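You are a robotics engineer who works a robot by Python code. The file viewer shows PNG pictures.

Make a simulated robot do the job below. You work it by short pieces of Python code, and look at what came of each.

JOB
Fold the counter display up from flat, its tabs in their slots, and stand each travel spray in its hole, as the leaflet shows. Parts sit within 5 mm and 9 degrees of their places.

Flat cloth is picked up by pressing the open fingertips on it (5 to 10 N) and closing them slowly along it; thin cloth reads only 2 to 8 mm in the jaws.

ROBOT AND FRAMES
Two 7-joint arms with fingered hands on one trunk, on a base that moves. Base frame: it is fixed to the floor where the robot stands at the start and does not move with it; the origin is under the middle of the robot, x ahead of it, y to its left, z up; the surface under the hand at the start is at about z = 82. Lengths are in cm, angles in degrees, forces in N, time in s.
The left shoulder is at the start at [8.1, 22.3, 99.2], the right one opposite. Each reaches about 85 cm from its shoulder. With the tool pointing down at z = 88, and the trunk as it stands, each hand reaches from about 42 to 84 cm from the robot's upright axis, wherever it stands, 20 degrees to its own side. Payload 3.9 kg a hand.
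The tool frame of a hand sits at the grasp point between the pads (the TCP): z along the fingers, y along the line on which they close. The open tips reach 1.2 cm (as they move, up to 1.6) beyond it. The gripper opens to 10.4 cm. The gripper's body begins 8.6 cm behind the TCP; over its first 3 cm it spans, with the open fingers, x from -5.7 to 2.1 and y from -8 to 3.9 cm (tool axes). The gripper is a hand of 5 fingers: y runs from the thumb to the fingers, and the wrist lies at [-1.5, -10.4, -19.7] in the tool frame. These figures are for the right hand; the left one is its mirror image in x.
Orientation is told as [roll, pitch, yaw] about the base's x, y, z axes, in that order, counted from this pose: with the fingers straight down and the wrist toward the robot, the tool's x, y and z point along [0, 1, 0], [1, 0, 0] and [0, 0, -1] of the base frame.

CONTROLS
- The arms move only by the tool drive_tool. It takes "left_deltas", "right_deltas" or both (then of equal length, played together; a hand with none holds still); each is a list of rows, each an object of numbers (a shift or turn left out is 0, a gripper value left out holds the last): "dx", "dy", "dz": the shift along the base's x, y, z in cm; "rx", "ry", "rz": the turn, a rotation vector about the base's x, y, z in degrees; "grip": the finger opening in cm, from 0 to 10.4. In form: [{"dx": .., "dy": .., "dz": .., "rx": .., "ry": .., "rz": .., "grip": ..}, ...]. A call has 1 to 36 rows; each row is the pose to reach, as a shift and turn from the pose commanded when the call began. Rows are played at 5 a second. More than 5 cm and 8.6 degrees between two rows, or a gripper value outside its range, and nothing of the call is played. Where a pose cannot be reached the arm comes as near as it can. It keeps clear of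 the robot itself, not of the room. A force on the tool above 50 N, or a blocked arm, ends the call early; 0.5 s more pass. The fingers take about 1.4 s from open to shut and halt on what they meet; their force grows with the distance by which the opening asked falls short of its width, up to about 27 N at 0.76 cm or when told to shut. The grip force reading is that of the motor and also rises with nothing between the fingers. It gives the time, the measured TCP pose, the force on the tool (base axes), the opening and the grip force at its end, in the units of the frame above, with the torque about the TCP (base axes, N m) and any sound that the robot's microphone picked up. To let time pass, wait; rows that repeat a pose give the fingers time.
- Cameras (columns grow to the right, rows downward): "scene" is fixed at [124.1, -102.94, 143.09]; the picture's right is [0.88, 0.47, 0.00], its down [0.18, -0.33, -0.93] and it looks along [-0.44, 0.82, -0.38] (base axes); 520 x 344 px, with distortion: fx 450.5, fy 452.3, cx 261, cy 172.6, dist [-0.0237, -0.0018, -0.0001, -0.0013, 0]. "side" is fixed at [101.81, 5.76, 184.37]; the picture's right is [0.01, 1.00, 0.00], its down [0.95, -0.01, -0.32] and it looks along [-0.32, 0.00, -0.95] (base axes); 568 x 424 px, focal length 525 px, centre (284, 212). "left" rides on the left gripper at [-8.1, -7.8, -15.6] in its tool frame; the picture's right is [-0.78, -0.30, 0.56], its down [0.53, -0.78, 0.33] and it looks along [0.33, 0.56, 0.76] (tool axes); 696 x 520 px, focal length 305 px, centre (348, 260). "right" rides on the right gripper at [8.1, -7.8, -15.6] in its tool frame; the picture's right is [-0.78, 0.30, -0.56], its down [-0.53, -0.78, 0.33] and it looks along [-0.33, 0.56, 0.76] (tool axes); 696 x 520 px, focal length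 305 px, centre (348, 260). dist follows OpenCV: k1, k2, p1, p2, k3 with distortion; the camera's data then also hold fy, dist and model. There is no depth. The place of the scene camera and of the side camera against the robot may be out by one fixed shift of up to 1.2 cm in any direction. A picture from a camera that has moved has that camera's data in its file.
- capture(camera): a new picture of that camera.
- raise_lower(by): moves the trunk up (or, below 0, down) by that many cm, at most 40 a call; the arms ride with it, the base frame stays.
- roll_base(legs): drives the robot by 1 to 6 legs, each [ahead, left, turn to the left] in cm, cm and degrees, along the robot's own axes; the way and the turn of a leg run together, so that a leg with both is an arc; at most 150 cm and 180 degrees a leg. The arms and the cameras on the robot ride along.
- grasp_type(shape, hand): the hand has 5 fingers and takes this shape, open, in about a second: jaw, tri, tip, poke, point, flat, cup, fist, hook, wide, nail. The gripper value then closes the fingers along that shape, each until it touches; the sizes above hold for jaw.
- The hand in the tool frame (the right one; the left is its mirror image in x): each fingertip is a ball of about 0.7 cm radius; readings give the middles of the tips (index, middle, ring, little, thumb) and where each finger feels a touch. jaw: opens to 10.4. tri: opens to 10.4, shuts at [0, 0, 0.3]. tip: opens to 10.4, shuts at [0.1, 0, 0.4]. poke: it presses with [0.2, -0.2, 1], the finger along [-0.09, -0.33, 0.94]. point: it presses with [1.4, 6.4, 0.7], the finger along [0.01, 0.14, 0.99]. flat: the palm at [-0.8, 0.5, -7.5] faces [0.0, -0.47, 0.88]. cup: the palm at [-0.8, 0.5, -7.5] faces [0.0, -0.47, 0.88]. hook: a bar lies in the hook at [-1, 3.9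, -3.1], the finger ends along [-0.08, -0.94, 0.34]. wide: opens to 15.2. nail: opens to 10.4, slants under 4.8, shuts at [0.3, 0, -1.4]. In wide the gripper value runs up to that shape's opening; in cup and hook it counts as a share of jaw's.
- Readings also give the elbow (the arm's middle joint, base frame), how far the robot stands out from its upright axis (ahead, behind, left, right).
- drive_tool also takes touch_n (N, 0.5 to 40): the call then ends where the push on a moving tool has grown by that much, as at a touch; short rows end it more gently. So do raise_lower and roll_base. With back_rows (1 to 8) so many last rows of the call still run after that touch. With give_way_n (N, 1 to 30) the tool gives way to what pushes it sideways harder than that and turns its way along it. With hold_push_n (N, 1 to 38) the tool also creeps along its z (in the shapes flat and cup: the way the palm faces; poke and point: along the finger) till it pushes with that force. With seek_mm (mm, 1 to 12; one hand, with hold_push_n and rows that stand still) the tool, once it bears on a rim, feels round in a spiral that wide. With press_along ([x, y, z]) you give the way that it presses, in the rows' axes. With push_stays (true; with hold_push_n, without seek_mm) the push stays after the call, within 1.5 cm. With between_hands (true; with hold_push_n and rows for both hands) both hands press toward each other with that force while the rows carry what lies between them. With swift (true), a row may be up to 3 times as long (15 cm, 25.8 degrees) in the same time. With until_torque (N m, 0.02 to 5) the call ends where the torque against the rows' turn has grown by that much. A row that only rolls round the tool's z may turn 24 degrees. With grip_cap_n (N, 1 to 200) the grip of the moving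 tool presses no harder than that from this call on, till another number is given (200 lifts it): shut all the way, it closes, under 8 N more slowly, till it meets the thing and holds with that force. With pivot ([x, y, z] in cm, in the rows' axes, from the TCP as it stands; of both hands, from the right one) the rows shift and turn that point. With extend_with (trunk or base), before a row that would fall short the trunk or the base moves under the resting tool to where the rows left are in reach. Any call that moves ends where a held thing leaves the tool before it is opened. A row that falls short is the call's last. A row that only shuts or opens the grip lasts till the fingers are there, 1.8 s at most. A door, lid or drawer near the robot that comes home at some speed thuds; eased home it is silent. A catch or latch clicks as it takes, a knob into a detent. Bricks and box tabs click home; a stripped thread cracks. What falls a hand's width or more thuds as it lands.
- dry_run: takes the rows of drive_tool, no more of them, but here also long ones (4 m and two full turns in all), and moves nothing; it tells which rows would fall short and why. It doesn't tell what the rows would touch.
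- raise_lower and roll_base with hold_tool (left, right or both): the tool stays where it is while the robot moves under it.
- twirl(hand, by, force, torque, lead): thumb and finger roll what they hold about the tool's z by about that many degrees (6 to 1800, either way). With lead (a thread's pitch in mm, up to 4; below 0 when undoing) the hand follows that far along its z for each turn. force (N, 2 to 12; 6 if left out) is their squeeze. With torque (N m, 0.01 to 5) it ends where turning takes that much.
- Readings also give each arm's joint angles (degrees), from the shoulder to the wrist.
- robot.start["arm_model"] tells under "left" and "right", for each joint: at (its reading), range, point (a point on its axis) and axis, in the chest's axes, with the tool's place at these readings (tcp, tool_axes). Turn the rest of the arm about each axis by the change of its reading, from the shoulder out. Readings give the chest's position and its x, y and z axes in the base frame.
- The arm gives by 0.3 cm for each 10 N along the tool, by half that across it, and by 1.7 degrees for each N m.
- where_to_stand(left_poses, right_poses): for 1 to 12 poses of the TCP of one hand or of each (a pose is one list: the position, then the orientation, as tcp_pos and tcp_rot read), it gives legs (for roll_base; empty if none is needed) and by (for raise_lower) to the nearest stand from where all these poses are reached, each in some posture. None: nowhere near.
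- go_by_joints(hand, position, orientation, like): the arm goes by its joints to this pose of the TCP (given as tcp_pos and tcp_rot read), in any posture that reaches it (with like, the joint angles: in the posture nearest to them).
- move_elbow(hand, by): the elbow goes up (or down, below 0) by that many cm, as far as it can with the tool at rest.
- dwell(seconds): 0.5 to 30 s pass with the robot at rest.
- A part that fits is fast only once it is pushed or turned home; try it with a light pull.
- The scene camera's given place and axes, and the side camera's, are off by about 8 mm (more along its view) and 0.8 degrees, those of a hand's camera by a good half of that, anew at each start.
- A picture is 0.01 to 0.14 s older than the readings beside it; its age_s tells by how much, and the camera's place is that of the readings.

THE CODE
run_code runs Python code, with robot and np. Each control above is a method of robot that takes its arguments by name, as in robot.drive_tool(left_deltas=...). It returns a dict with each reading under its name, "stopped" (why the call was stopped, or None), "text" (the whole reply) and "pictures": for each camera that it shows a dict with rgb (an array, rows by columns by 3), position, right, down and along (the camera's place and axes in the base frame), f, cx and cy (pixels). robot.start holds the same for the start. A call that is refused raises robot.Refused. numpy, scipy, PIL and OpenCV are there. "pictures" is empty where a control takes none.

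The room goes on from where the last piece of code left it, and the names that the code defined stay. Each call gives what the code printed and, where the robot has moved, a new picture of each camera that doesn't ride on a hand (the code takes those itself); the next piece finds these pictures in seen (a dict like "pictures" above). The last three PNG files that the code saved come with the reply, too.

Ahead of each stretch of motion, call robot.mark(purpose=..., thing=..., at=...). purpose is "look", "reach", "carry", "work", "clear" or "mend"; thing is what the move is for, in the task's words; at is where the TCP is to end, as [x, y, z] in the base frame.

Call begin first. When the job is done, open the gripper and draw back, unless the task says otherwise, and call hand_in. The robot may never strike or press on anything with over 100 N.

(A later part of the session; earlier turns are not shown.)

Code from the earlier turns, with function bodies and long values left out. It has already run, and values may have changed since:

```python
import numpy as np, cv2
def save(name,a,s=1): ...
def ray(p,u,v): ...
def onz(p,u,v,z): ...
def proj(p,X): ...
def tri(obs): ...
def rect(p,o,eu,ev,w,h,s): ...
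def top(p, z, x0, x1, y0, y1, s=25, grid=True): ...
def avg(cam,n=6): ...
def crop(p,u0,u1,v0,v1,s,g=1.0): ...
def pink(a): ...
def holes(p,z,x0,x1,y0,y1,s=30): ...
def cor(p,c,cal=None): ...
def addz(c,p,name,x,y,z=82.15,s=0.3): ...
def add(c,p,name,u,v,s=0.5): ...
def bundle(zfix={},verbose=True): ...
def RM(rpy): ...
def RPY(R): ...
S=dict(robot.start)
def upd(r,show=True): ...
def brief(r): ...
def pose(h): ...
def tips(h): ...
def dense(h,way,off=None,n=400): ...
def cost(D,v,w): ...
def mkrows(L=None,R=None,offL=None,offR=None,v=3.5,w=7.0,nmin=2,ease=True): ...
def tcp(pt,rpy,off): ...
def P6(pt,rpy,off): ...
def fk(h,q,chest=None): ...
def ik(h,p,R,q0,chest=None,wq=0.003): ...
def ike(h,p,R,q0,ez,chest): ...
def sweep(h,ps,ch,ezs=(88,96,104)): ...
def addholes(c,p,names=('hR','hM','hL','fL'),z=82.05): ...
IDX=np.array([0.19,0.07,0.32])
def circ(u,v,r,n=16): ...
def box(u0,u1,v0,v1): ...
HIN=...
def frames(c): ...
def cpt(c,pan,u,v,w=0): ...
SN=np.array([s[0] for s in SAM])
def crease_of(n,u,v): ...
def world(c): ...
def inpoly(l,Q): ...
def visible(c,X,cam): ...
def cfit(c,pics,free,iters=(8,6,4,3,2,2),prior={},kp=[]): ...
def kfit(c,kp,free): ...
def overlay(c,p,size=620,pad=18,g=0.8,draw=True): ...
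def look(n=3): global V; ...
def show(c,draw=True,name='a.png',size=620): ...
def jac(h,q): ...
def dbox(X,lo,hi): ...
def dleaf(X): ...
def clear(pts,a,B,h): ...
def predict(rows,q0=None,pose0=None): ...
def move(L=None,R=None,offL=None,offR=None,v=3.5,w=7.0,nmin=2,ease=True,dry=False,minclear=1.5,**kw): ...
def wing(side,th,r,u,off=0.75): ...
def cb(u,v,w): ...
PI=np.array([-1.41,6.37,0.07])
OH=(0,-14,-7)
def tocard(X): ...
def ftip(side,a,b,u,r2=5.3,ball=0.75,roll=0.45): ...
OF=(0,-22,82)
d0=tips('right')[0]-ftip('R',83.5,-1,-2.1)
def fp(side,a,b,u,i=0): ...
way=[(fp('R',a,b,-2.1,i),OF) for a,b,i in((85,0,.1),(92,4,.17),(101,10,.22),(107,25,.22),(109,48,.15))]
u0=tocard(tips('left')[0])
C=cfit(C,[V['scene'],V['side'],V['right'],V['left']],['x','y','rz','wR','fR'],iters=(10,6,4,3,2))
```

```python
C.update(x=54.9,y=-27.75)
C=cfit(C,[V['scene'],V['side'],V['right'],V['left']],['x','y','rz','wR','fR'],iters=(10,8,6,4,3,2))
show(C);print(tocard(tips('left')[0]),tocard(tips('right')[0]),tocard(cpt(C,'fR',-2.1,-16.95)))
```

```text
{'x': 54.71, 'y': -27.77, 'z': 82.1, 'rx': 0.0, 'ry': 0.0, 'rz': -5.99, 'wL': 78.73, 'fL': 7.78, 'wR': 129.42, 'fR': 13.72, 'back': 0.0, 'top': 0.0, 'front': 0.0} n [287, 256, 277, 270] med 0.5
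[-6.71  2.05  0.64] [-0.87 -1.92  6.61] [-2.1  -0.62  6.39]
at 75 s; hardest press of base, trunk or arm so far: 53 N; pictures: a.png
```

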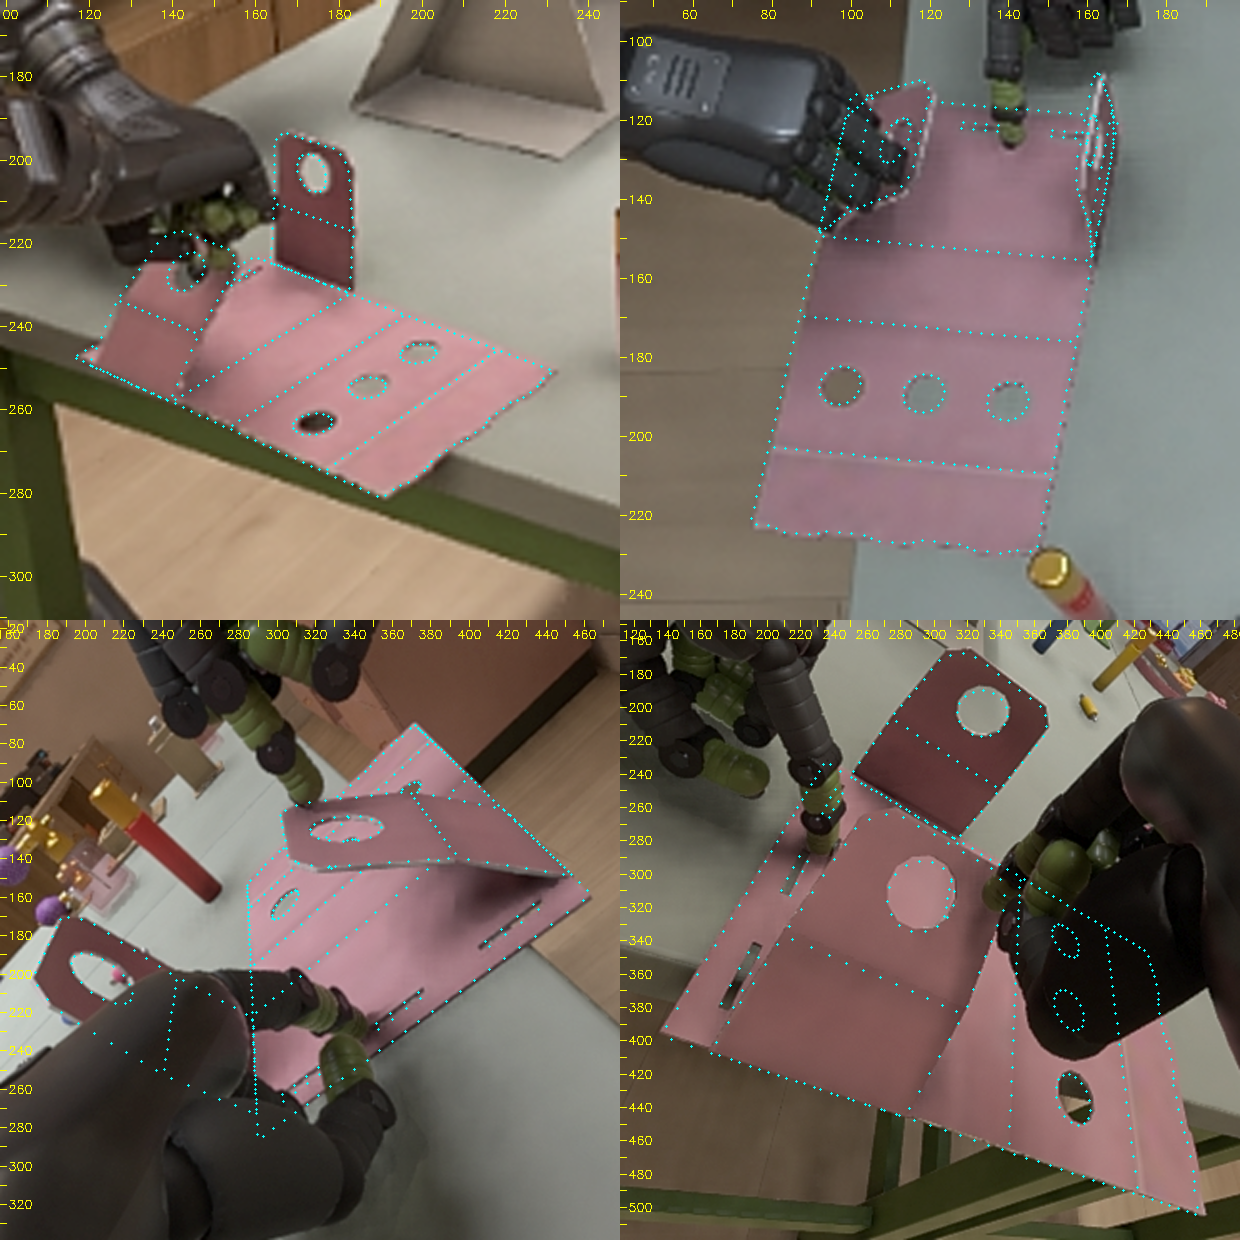

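```python
def mark_(p,X,r,half=40,s=8,extra=[]):
    uv=proj(p,X);u0=int(np.clip(uv[0]-half,0,696-2*half));v0=int(np.clip(uv[1]-half,0,520-2*half));a=np.ascontiguousarray(crop(p,u0,u0+2*half,v0,v0+2*half,s,0.6))
    f=lambda q:(int((q[0]-u0+.5)*s),int((q[1]-v0+.5)*s))
    cv2.circle(a,f(uv),int(r*p['f']/((X-p['position'])@p['along'])*s),(0,255,255),1);cv2.circle(a,f(uv),2,(0,255,255),-1)
    for E in extra: cv2.circle(a,f(proj(p,E)),3,(255,255,0),-1)
    return a
X=tips('right')[0];p,R=pose('right');print(S['right_fingertips'][0])
ex=[p+R@[0.36,0.16,0.98],p+R@[0.01,0.71,1.07]]
save('a.png',np.hstack([mark_(V['left'],X,0.7,extra=ex),mark_(V['right'],X,0.7,extra=ex)]))
X=tips('left')[0]
save('b.png',np.hstack([mark_(V['left'],X,0.7),mark_(V['right'],X,0.7)]))
```

```text
[0.11, -0.04, 0.25]
at 75 s; hardest press of base, trunk or arm so far: 53 N; pictures: a.png, b.png
```

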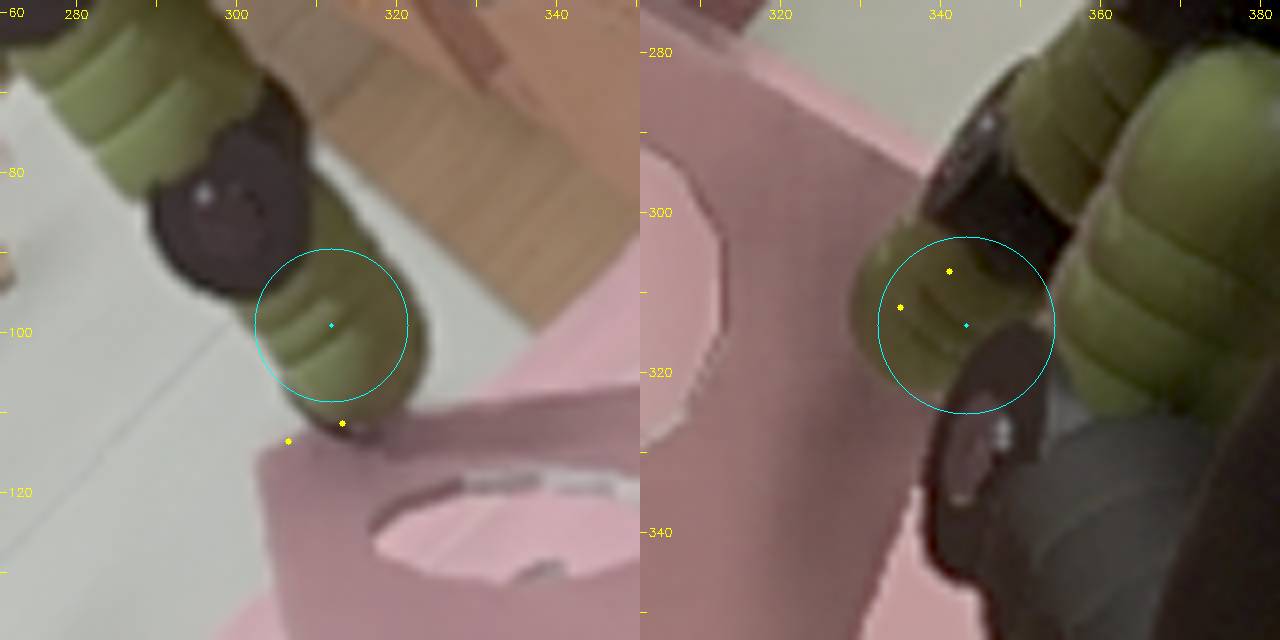

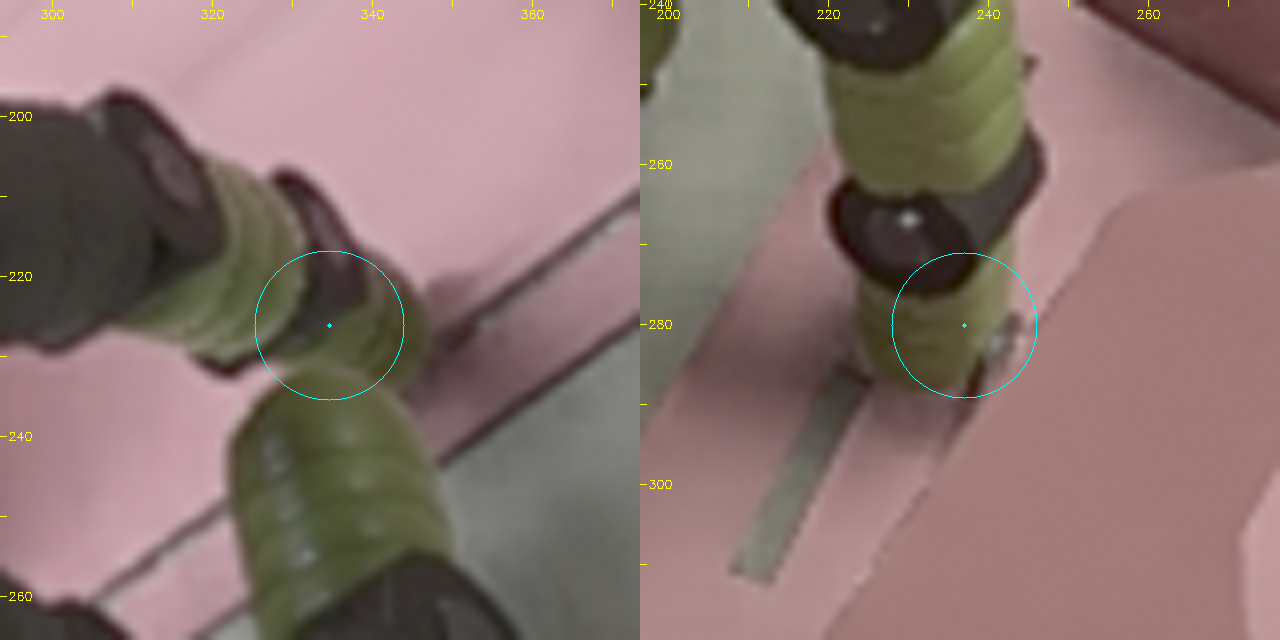

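```python
IDX=np.array([0.27,0.18,0.37]);CP=np.array([0.27,-0.27,0.92])
OF=(0,-28,83)
way=[(wing('R',a,r,u),o) for a,r,u,o in((122,8.1,-1.2,(0,-24,82)),(103,8.2,-1.5,(0,-28,83)),(87,8.7,-1.8,OF))]+[(cb(-2.2,-8.3,10.5),OF),(cb(-2.3,-6.8,10.8),OF)]
robot.mark(purpose='reach',thing='right side flap of the display',at=list(tcp(*way[-1],IDX)))
move(R=way,offR=IDX,v=1.8,w=5)
look(3);C.update(wR=85,fR=13)
C=cfit(C,[V['scene'],V['side'],V['right'],V['left']],['x','y','rz','wL','fL','wR','fR'],iters=(14,10,6,4,3,2))
show(C)
p,R=pose('right')
print(tocard(cpt(C,'fR',-2.1,-16.95)),tocard(p+R@CP))
for k in('left','right','side'): C2=cfit(C,[V[k],V['scene']],['wR','fR'],iters=(3,2));print(k,tocard(cpt(C2,'fR',-2.1,-16.95)))
```

```text
pred right q [ 82.  41. -40.  85. 115. -75. -45.] elb [ 27. -65.  91.] wr [ 51. -53. 106.] clear table 11.8 leaflet 33.3 margin 40.0
t 77.4 stopped: None
  left [42.3, -23.05, 81.16] [0.3, -13.9, -6.9] F [0.2, 0.5, 8.5] w 0.01 gf 0.1 elb [32.3, 6.12, 113.05]
  right [51.97, -34.71, 92.88] [-0.2, -28.0, 83.0] F [-0.3, 0.0, 0.5] w 0.0 gf 0.0 elb [27.43, -64.47, 90.99]
  > left_still pressing with: 8
  > left_touch: [[-1.45, 6.14, 0.37], -, -, -, -]
  > right joints allow a turn about the tool's z of: [240.0, -120.0]
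  > hardest press of base, trunk or arm so far: 53 N
  > stops so far: 1
  q right [81.5, 40.8, -40.3, 85.0, 114.8, -75.0, -45.2]
{'x': 54.84, 'y': -27.7, 'z': 82.1, 'rx': 0.0, 'ry': 0.0, 'rz': -6.21, 'wL': 77.89, 'fL': 9.27, 'wR': 97.78, 'fR': 7.4, 'back': 0.0, 'top': 0.0, 'front': 0.0} n [304, 279, 275, 284] med 0.39
[-2.1  -5.55  9.23] [-2.36 -7.08  9.84]
{'x': 54.84, 'y': -27.7, 'z': 82.1, 'rx': 0.0, 'ry': 0.0, 'rz': -6.21, 'wL': 77.89, 'fL': 9.27, 'wR': 97.79, 'fR': 7.38, 'back': 0.0, 'top': 0.0, 'front': 0.0} n [286, 305] med 0.26
left [-2.1  -5.55  9.23]
{'x': 54.84, 'y': -27.7, 'z': 82.1, 'rx': 0.0, 'ry': 0.0, 'rz': -6.21, 'wL': 77.89, 'fL': 9.27, 'wR': 97.57, 'fR': 7.96, 'back': 0.0, 'top': 0.0, 'front': 0.0} n [270, 305] med 0.26
right [-2.1  -5.53  9.22]
{'x': 54.84, 'y': -27.7, 'z': 82.1, 'rx': 0.0, 'ry': 0.0, 'rz': -6.21, 'wL': 77.89, 'fL': 9.27, 'wR': 102.01, 'fR': -0.69, 'back': 0.0, 'top': 0.0, 'front': 0.0} n [287, 304] med 0.25
side [-2.1  -5.6   9.26]
at 77 s; hardest press of base, trunk or arm so far: 53 N; pictures: scene, side, a.png
```

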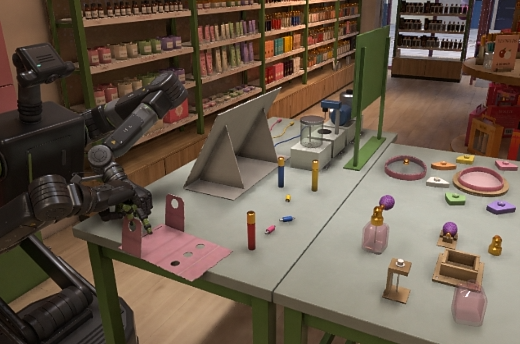

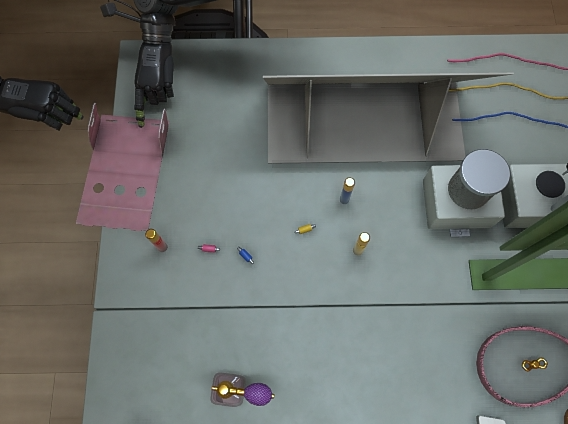

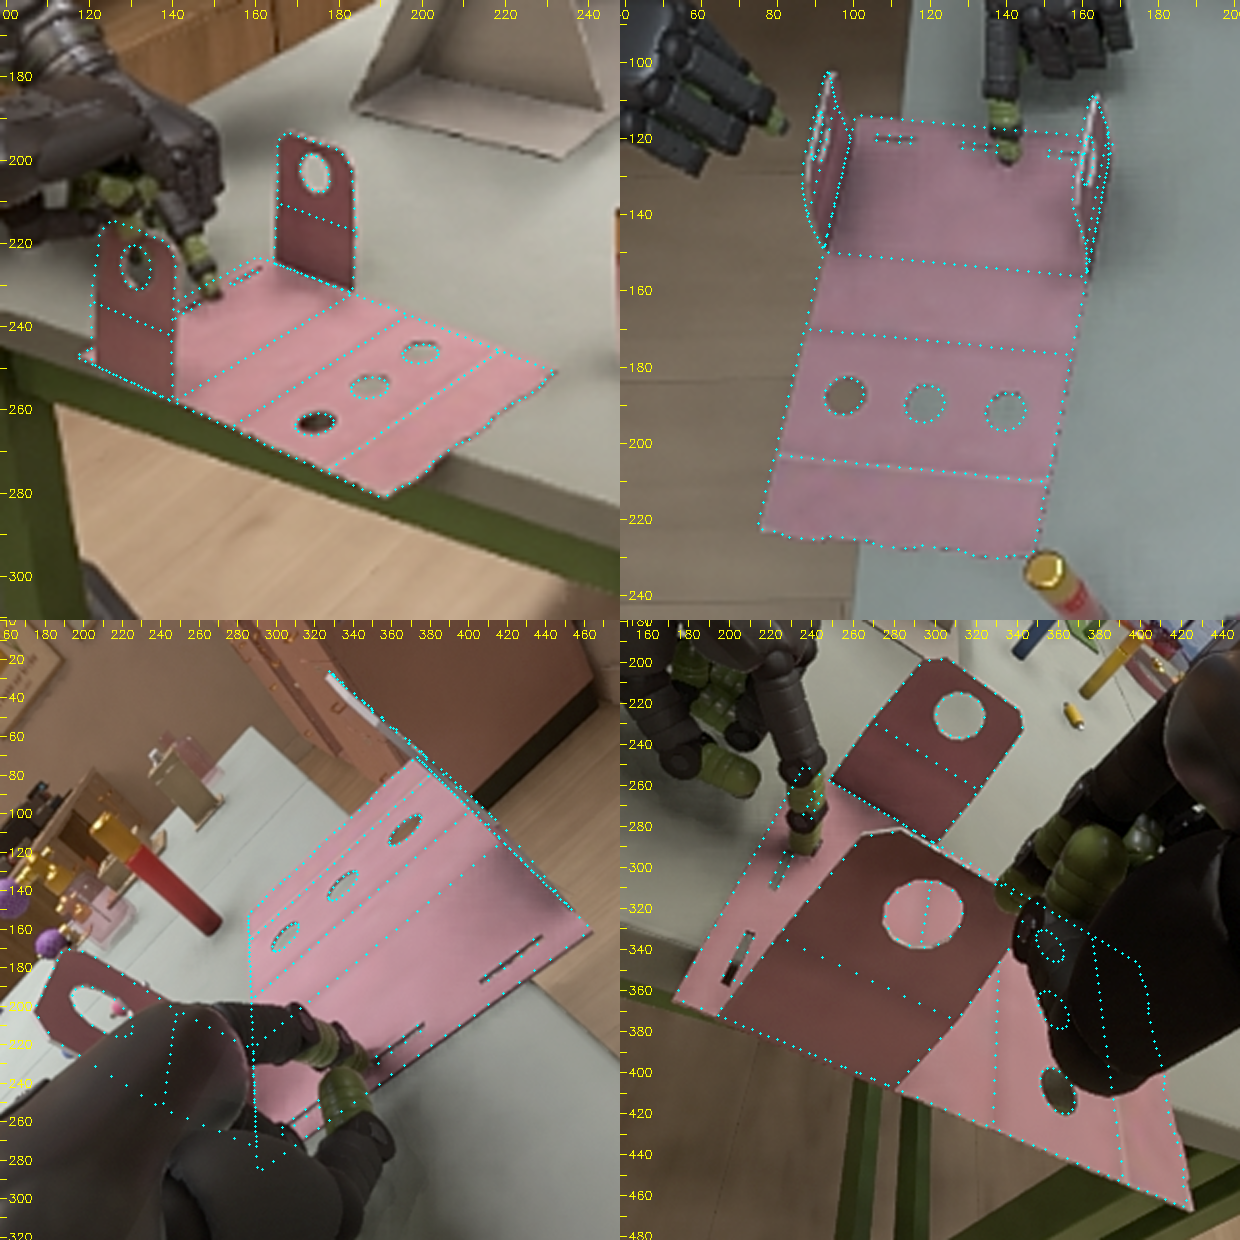

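```python
move(R=[(cb(-2.2,-5.45,9.65),OF)],offR=CP,v=0.6)
p,R=pose('right');print(tocard(p+R@CP))
e=cb(-2.2,-5.52,9.65)-(p+R@CP)
upd(robot.drive_tool(right_deltas=[dict(dx=e[0]*min(1,i/2),dy=e[1]*min(1,i/2),dz=-0.09*i) for i in range(1,10)],touch_n=2.0))
p,R=pose('right');print(tocard(p+R@CP),tocard(p+R@IDX),S['right_touch'][0] and tocard(p+R@S['right_touch'][0]))
look(2)
C2=cfit(C,[V['scene'],V['side'],V['right'],V['left']],['wR','fR'],iters=(6,4,3,2));print(tocard(cpt(C2,'fR',-2.1,-16.95)))
save('a.png',np.hstack([mark_(V['right'],p+R@IDX,0.7,extra=[p+R@CP,cpt(C2,'fR',-2.2,-16.95)]),overlay(C2,V['scene'],640)]))
```

```text
pred right q [ 82.  39. -41.  85. 114. -74. -44.] elb [ 28. -64.  91.] wr [ 51. -52. 105.] clear table 16.1 leaflet 36.9 margin 41.0
t 78.7 stopped: None
  left [42.33, -23.05, 81.14] [0.3, -13.9, -6.9] F [-0.1, 0.6, 8.7] w 9.59 gf 0.1 elb [32.3, 6.12, 113.05]
  right [52.38, -33.22, 92.77] [0.2, -28.5, 82.7] F [0.0, 0.4, -0.1] w 0.0 gf 0.1 elb [28.11, -64.21, 90.5]
  > left_still pressing with: 8
  > left_touch: [[-1.37, 6.26, 0.41], -, -, -, -]
  > right joints allow a turn about the tool's z of: [230.0, -120.0]
  > hardest press of base, trunk or arm so far: 53 N
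  > stops so far: 1
  q right [81.6, 38.8, -40.9, 84.5, 113.7, -73.9, -44.5]
[-2.12 -5.55  9.73]
t 80.9 stopped: None
  left [42.33, -23.05, 81.14] [0.3, -13.9, -6.9] F [-0.2, 0.3, 7.9] w 9.59 gf 0.0 elb [32.3, 6.12, 113.05]
  right [52.48, -33.12, 92.01] [0.2, -28.6, 82.6] F [-0.3, 0.9, 0.0] w 0.0 gf 0.1 elb [27.54, -64.04, 90.47]
  > left_still pressing with: 8
  > left_touch: [[-1.41, 6.21, 0.42], -, -, -, -]
  > right joints allow a turn about the tool's z of: [230.0, -120.0]
  > hardest press of base, trunk or arm so far: 53 N
  > stops so far: 1
[-2.03 -5.44  8.97] [-2.03 -5.31  9.67] [-1.75 -4.51  9.31]
{'x': 54.84, 'y': -27.7, 'z': 82.1, 'rx': 0.0, 'ry': 0.0, 'rz': -6.21, 'wL': 77.89, 'fL': 9.27, 'wR': 103.81, 'fR': -1.84, 'back': 0.0, 'top': 0.0, 'front': 0.0} n [306, 268, 266, 265] med 0.5
[-2.1  -5.41  9.21]
at 81 s; hardest press of base, trunk or arm so far: 53 N; pictures: scene, side, a.png
```

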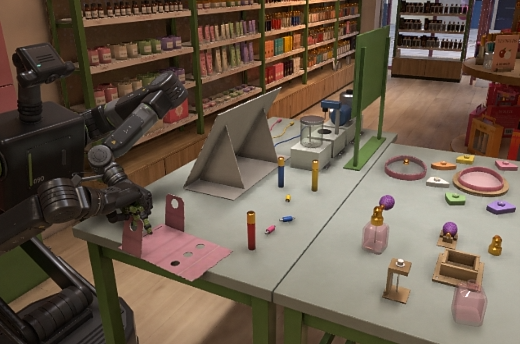

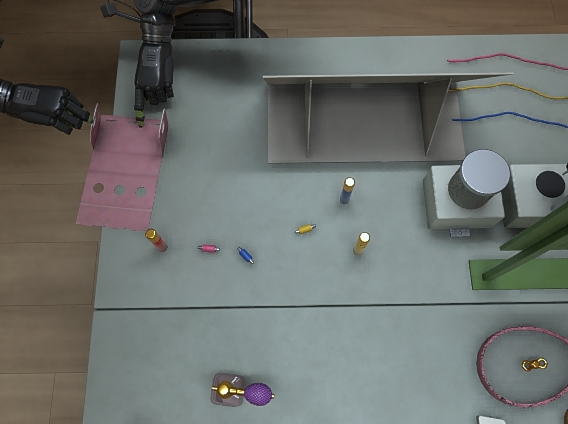

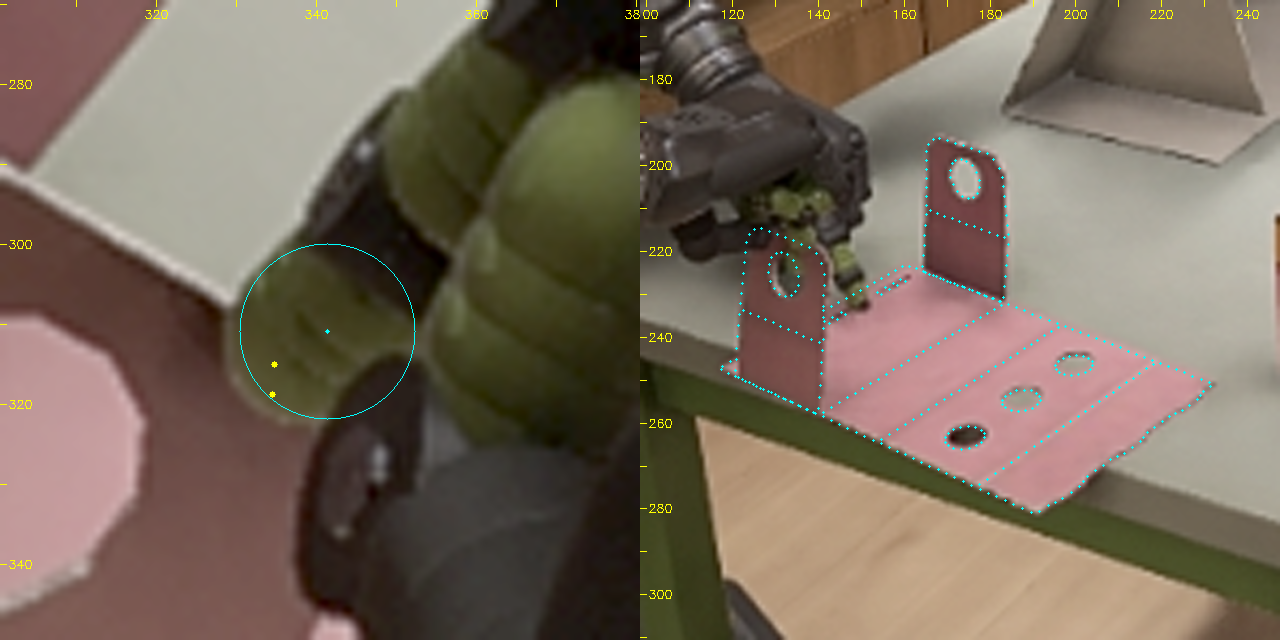

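```python
def upd(r,show=True):
    if 'left_tcp_pos' in r:
        for k in('left_touch','right_touch'): S[k]=None
    for k,v in r.items():
        if k not in('pictures',): S[k]=v
    if show: brief(r)
    return r
def ov(c,p,u0,u1,v0,v1,s,extra=[],g=0.7):
    a=np.ascontiguousarray(crop(p,u0,u1,v0,v1,s,g));X,_=world(c);f=lambda q:(int((q[0]-u0+.5)*s),int((q[1]-v0+.5)*s))
    for q in proj(p,X)[visible(c,X,p['position'])&((X-p['position'])@p['along']>1)]: cv2.circle(a,f(q),1,(0,255,255),-1)
    for E in extra: cv2.circle(a,f(proj(p,E)),3,(255,255,0),-1)
    return a
look(4);B=[p+R@IDX]
save('a.png',np.hstack([ov(C2,V['side'],70,130,95,160,10,B),ov(C2,V['scene'],105,165,200,265,10,B)]))
save('b.png',np.hstack([ov(C2,V['left'],290,480,0,190,3.5,B),ov(C2,V['right'],190,380,240,430,3.5,B)]))
```

```text
at 81 s; hardest press of base, trunk or arm so far: 53 N; pictures: a.png, b.png
```

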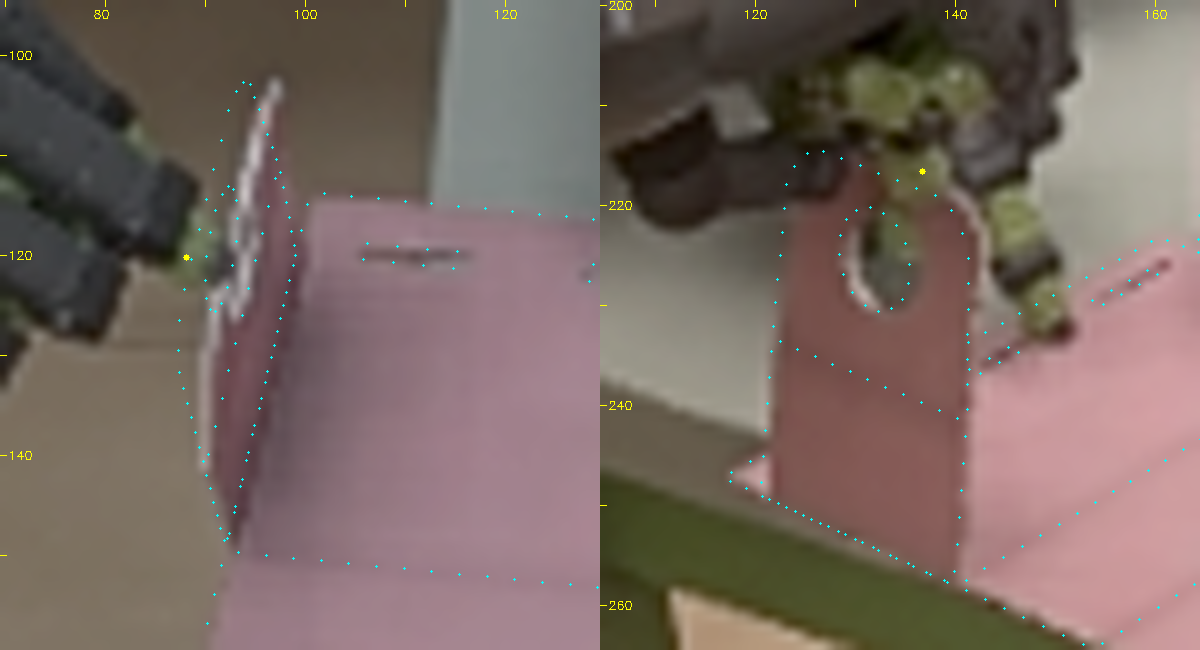

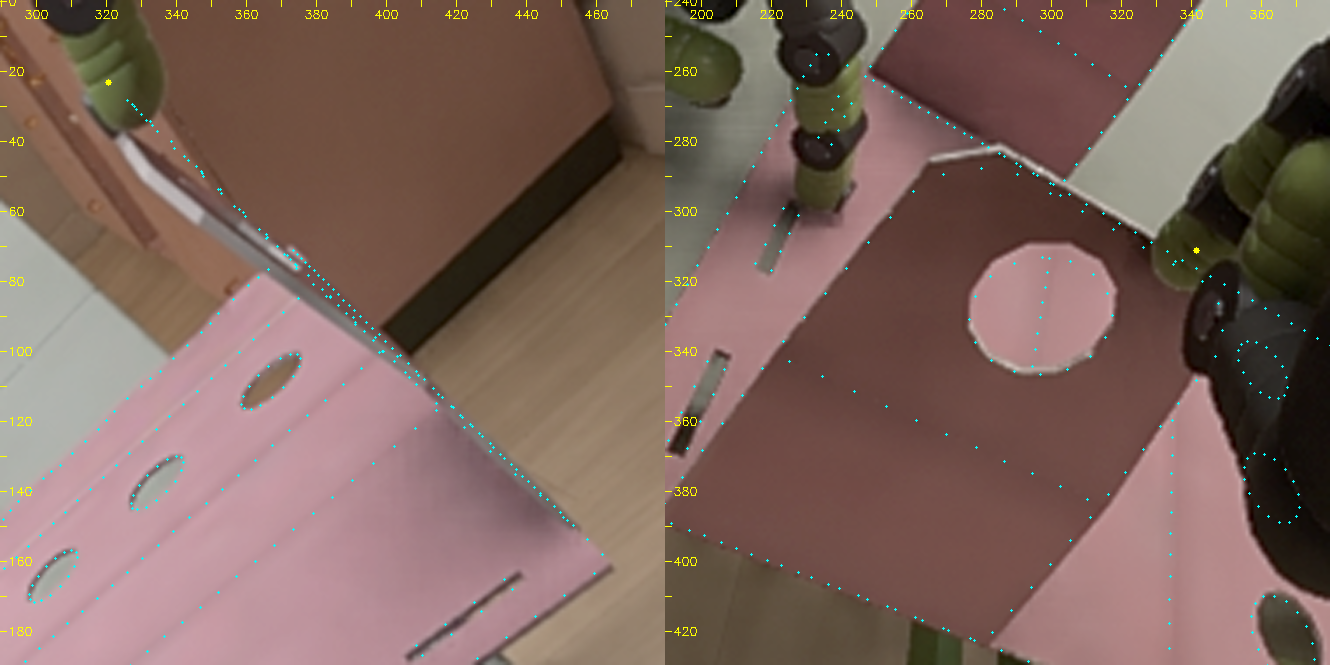

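```python
p,R=pose('right');NK=R.T@(cb(-2.05,-4.92,9.14)-p);print(NK)
way=[(cb(-2.1,v,z),(0,pt,82.6)) for v,z,pt in((-4.45,8.6,-28),(-4.7,7.9,-26),(-5.3,7.0,-23))]
robot.mark(purpose='work',thing='right side flap of the display',at=list(tcp(*way[-1],NK)))
move(R=way,offR=NK,v=0.4,ease=False)
look(2);C.update(wR=64,fR=76)
C=cfit(C,[V['scene'],V['side'],V['right'],V['left']],['x','y','rz','wR','fR'],iters=(20,14,10,6,4,3,2))
show(C)
```

```text
[0.3  0.26 1.02]
  pred right q [ 82.  40. -45.  85. 111. -74. -44.] elb [ 28. -64.  91.] wr [ 51. -51. 104.] clear table 13.6 leaflet 36.4 margin 41.0
t 82.8 stopped: None
  left [42.29, -23.07, 81.17] [0.3, -13.9, -7.0] F [-0.7, -0.1, 8.5] w 0.01 gf 0.0 elb [32.3, 6.12, 113.05]
  right [52.16, -33.56, 89.85] [-0.2, -22.6, 82.9] F [-0.6, 1.4, 1.4] w 0.0 gf 0.1 elb [27.84, -64.32, 90.81]
  > left_still pressing with: 8
  > left_touch: [[-1.39, 6.23, 0.39], -, -, -, -]
  > right_touch: [[-0.09, 0.14, 0.91], -, -, -, -]
  > right joints allow a turn about the tool's z of: [230.0, -120.0]
  > hardest press of base, trunk or arm so far: 53 N
  > stops so far: 1
  q right [82.1, 39.5, -44.8, 85.5, 110.7, -74.4, -44.1]
{'x': 54.83, 'y': -27.68, 'z': 82.1, 'rx': 0.0, 'ry': 0.0, 'rz': -6.23, 'wL': 77.89, 'fL': 9.27, 'wR': 58.89, 'fR': 82.16, 'back': 0.0, 'top': 0.0, 'front': 0.0} n [326, 288, 287, 281] med 0.4
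at 83 s; hardest press of base, trunk or arm so far: 53 N; pictures: scene, side, a.png
```

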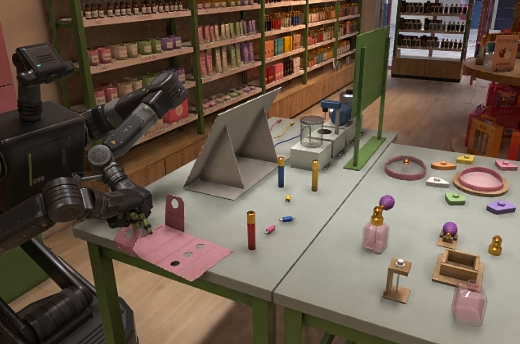

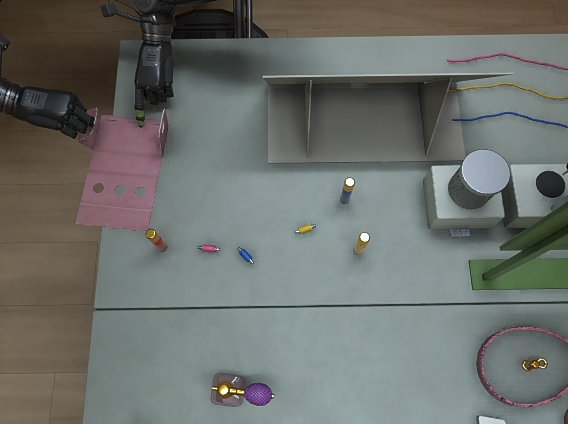

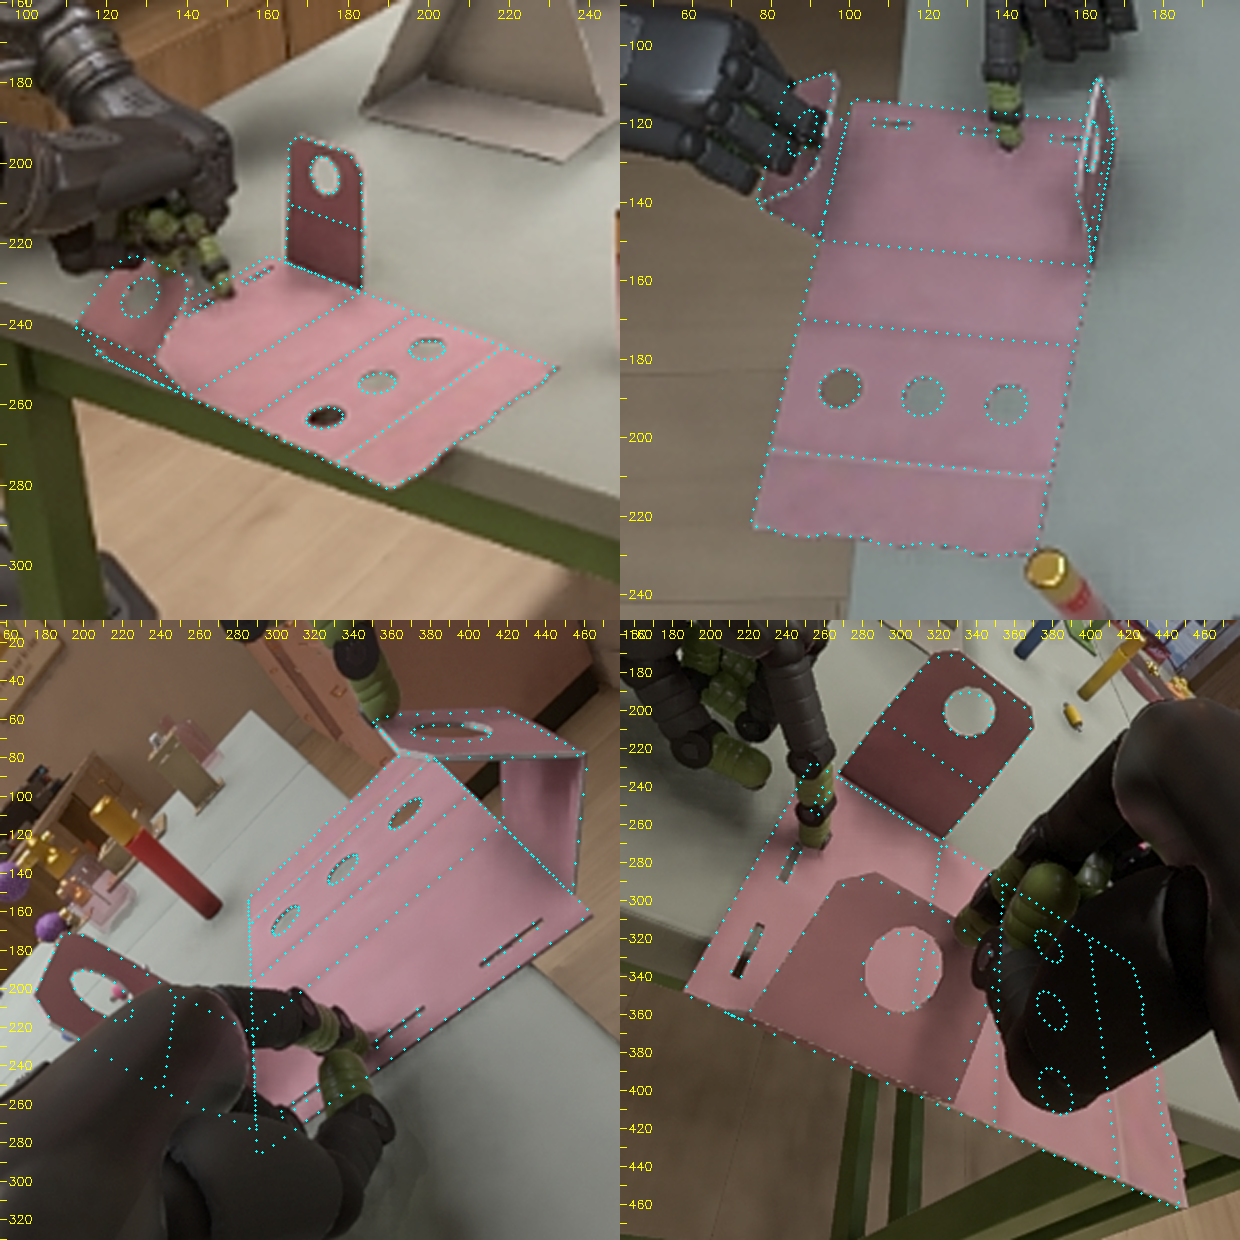

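```python
def tipvz(a,b,r2=5.3):
    A=np.radians(a);B=np.radians(a+b);return 7.5+4.15*np.cos(A)+r2*np.cos(B),4.15*np.sin(A)+r2*np.sin(B)
p,R=pose('right');NK=R.T@(cpt(C,'fR',-2.2,-16.95)-p);print(NK)
way=[(cb(-2.2,-tipvz(a,b)[0],tipvz(a,b)[1]),(0,pt,83)) for a,b,pt in((58,100,-16),(63,115,-8),(74,122,-2))]
robot.mark(purpose='work',thing='right side flap of the display',at=list(tcp(*way[-1],NK)))
move(R=way,offR=NK,v=0.7,w=3.5,ease=False)
look(2);C.update(wR=74,fR=121)
C=cfit(C,[V['scene'],V['side'],V['right'],V['left']],['x','y','rz','wR','fR'],iters=(20,14,10,6,4,3,2))
show(C,name='b.png',size=520)
```

```text
[0.2  0.23 1.03]
  pred right q [ 91.  32. -57.  83.  98. -82. -36.] elb [ 31. -61.  94.] wr [ 52. -42. 105.] clear table 9.3 leaflet 31.2 margin 33.0
t 84.9 stopped: None
  left [42.33, -23.03, 81.16] [0.3, -13.9, -6.9] F [-0.3, 1.0, 9.4] w 0.01 gf 0.1 elb [32.3, 6.12, 113.05]
  right [52.41, -31.14, 85.75] [-0.1, -1.9, 82.9] F [-0.3, 0.2, 0.3] w 0.0 gf 0.1 elb [30.95, -60.39, 94.18]
  > left_still pressing with: 8
  > left_touch: [[-1.39, 6.27, 0.44], -, -, -, -]
  > right_touch: [[0.33, 0.13, 1.03], -, -, -, -]
  > right joints allow a turn about the tool's z of: [220.0, -80.0]
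  > hardest press of base, trunk or arm so far: 53 N
  > stops so far: 1
  q right [90.5, 32.0, -56.6, 83.3, 97.2, -82.1, -35.2]
{'x': 54.74, 'y': -27.62, 'z': 82.1, 'rx': 0.0, 'ry': 0.0, 'rz': -6.34, 'wL': 77.89, 'fL': 9.27, 'wR': 75.73, 'fR': 106.88, 'back': 0.0, 'top': 0.0, 'front': 0.0} n [293, 229, 261, 220] med 0.32
at 85 s; hardest press of base, trunk or arm so far: 53 N; pictures: scene, side, b.png
```

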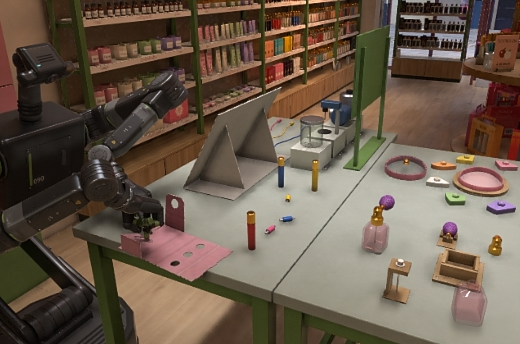

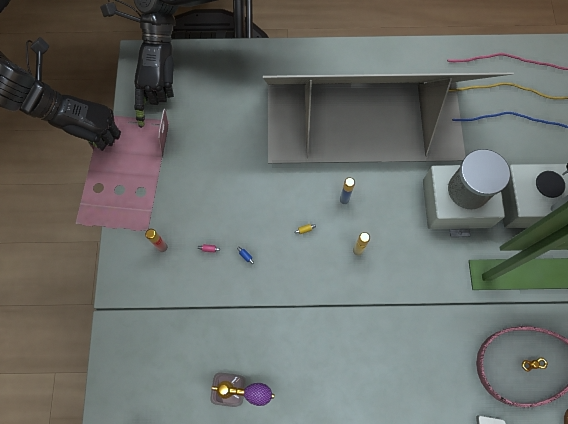

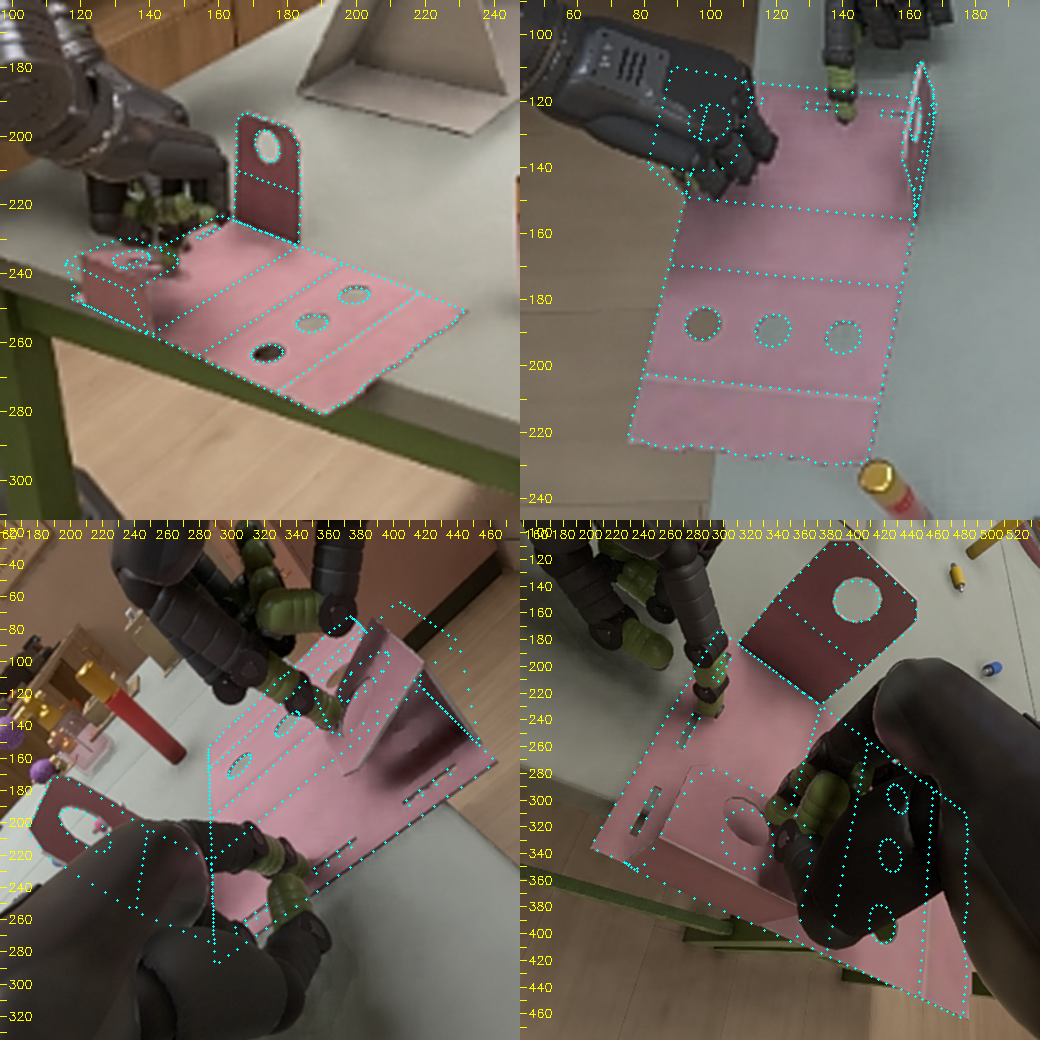

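```python
save('b.png',np.hstack([crop(V['left'],310,480,40,210,4,0.7),crop(V['right'],200,370,250,420,4,0.7)]))
def gridfit(c,pics,keys,ranges):
    import itertools
    G=[]
    for p in pics:
        a=cv2.GaussianBlur(p['rgb'].astype(np.float32),(0,0),1.0);k=pink(a);l=np.log(a.sum(-1)+20);m=cv2.dilate((k>0.17).astype(np.uint8),np.ones((5,5)))
        G.append([np.gradient(x) for x in(3*k,0.5*l)]+[m])
    best=[]
    ch=set()
    for k in keys:
        ch|={k}|{n for n in HIN if HIN[n][0]==k or(HIN[n][0] in HIN and HIN[HIN[n][0]][0]==k)}
    sel=np.isin(SN,list(ch))
    for vals in itertools.product(*ranges):
        cc=dict(c);cc.update(zip(keys,vals));X,D=world(cc);X=X[sel];D=D[sel];sc=0
        for p,(gk,gl,m) in zip(pics,G):
            uv=proj(p,X);d=proj(p,X+0.05*D)-uv;d/=np.linalg.norm(d,axis=1)[:,None]+1e-9
            ok=(uv>1).all(1)&(uv[:,0]<m.shape[1]-2)&(uv[:,1]<m.shape[0]-2);i=np.round(uv[ok]).astype(int);d=d[ok];I=(i[:,1],i[:,0])
            e=(abs(gk[1][I]*d[:,1]-gk[0][I]*d[:,0])+abs(gl[1][I]*d[:,1]-gl[0][I]*d[:,0]))*m[I];sc+=np.minimum(e,0.08).sum()
        best.append((round(float(sc),2),[float(x) for x in vals]))
    best.sort(reverse=True);print(best[:4]);c=dict(c);c.update(zip(keys,best[0][1]));return c
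ALL=lambda:[V['scene'],V['side'],V['right'],V['left']]
C=gridfit(C,ALL(),['wR','fR'],[np.arange(80,130,2),np.arange(80,140,2)])
C=cfit(C,ALL(),['x','y','rz','wR','fR'],iters=(3,2,2))
show(C)
```

```text
[(18.6, [94.0, 110.0]), (18.56, [94.0, 108.0]), (18.37, [94.0, 106.0]), (17.8, [94.0, 104.0])]
{'x': 54.76, 'y': -27.65, 'z': 82.1, 'rx': 0.0, 'ry': 0.0, 'rz': -6.17, 'wL': 77.89, 'fL': 9.27, 'wR': 94.57, 'fR': 108.86, 'back': 0.0, 'top': 0.0, 'front': 0.0} n [325, 233, 299, 261] med 0.31
at 85 s; hardest press of base, trunk or arm so far: 53 N; pictures: b.png, a.png
```

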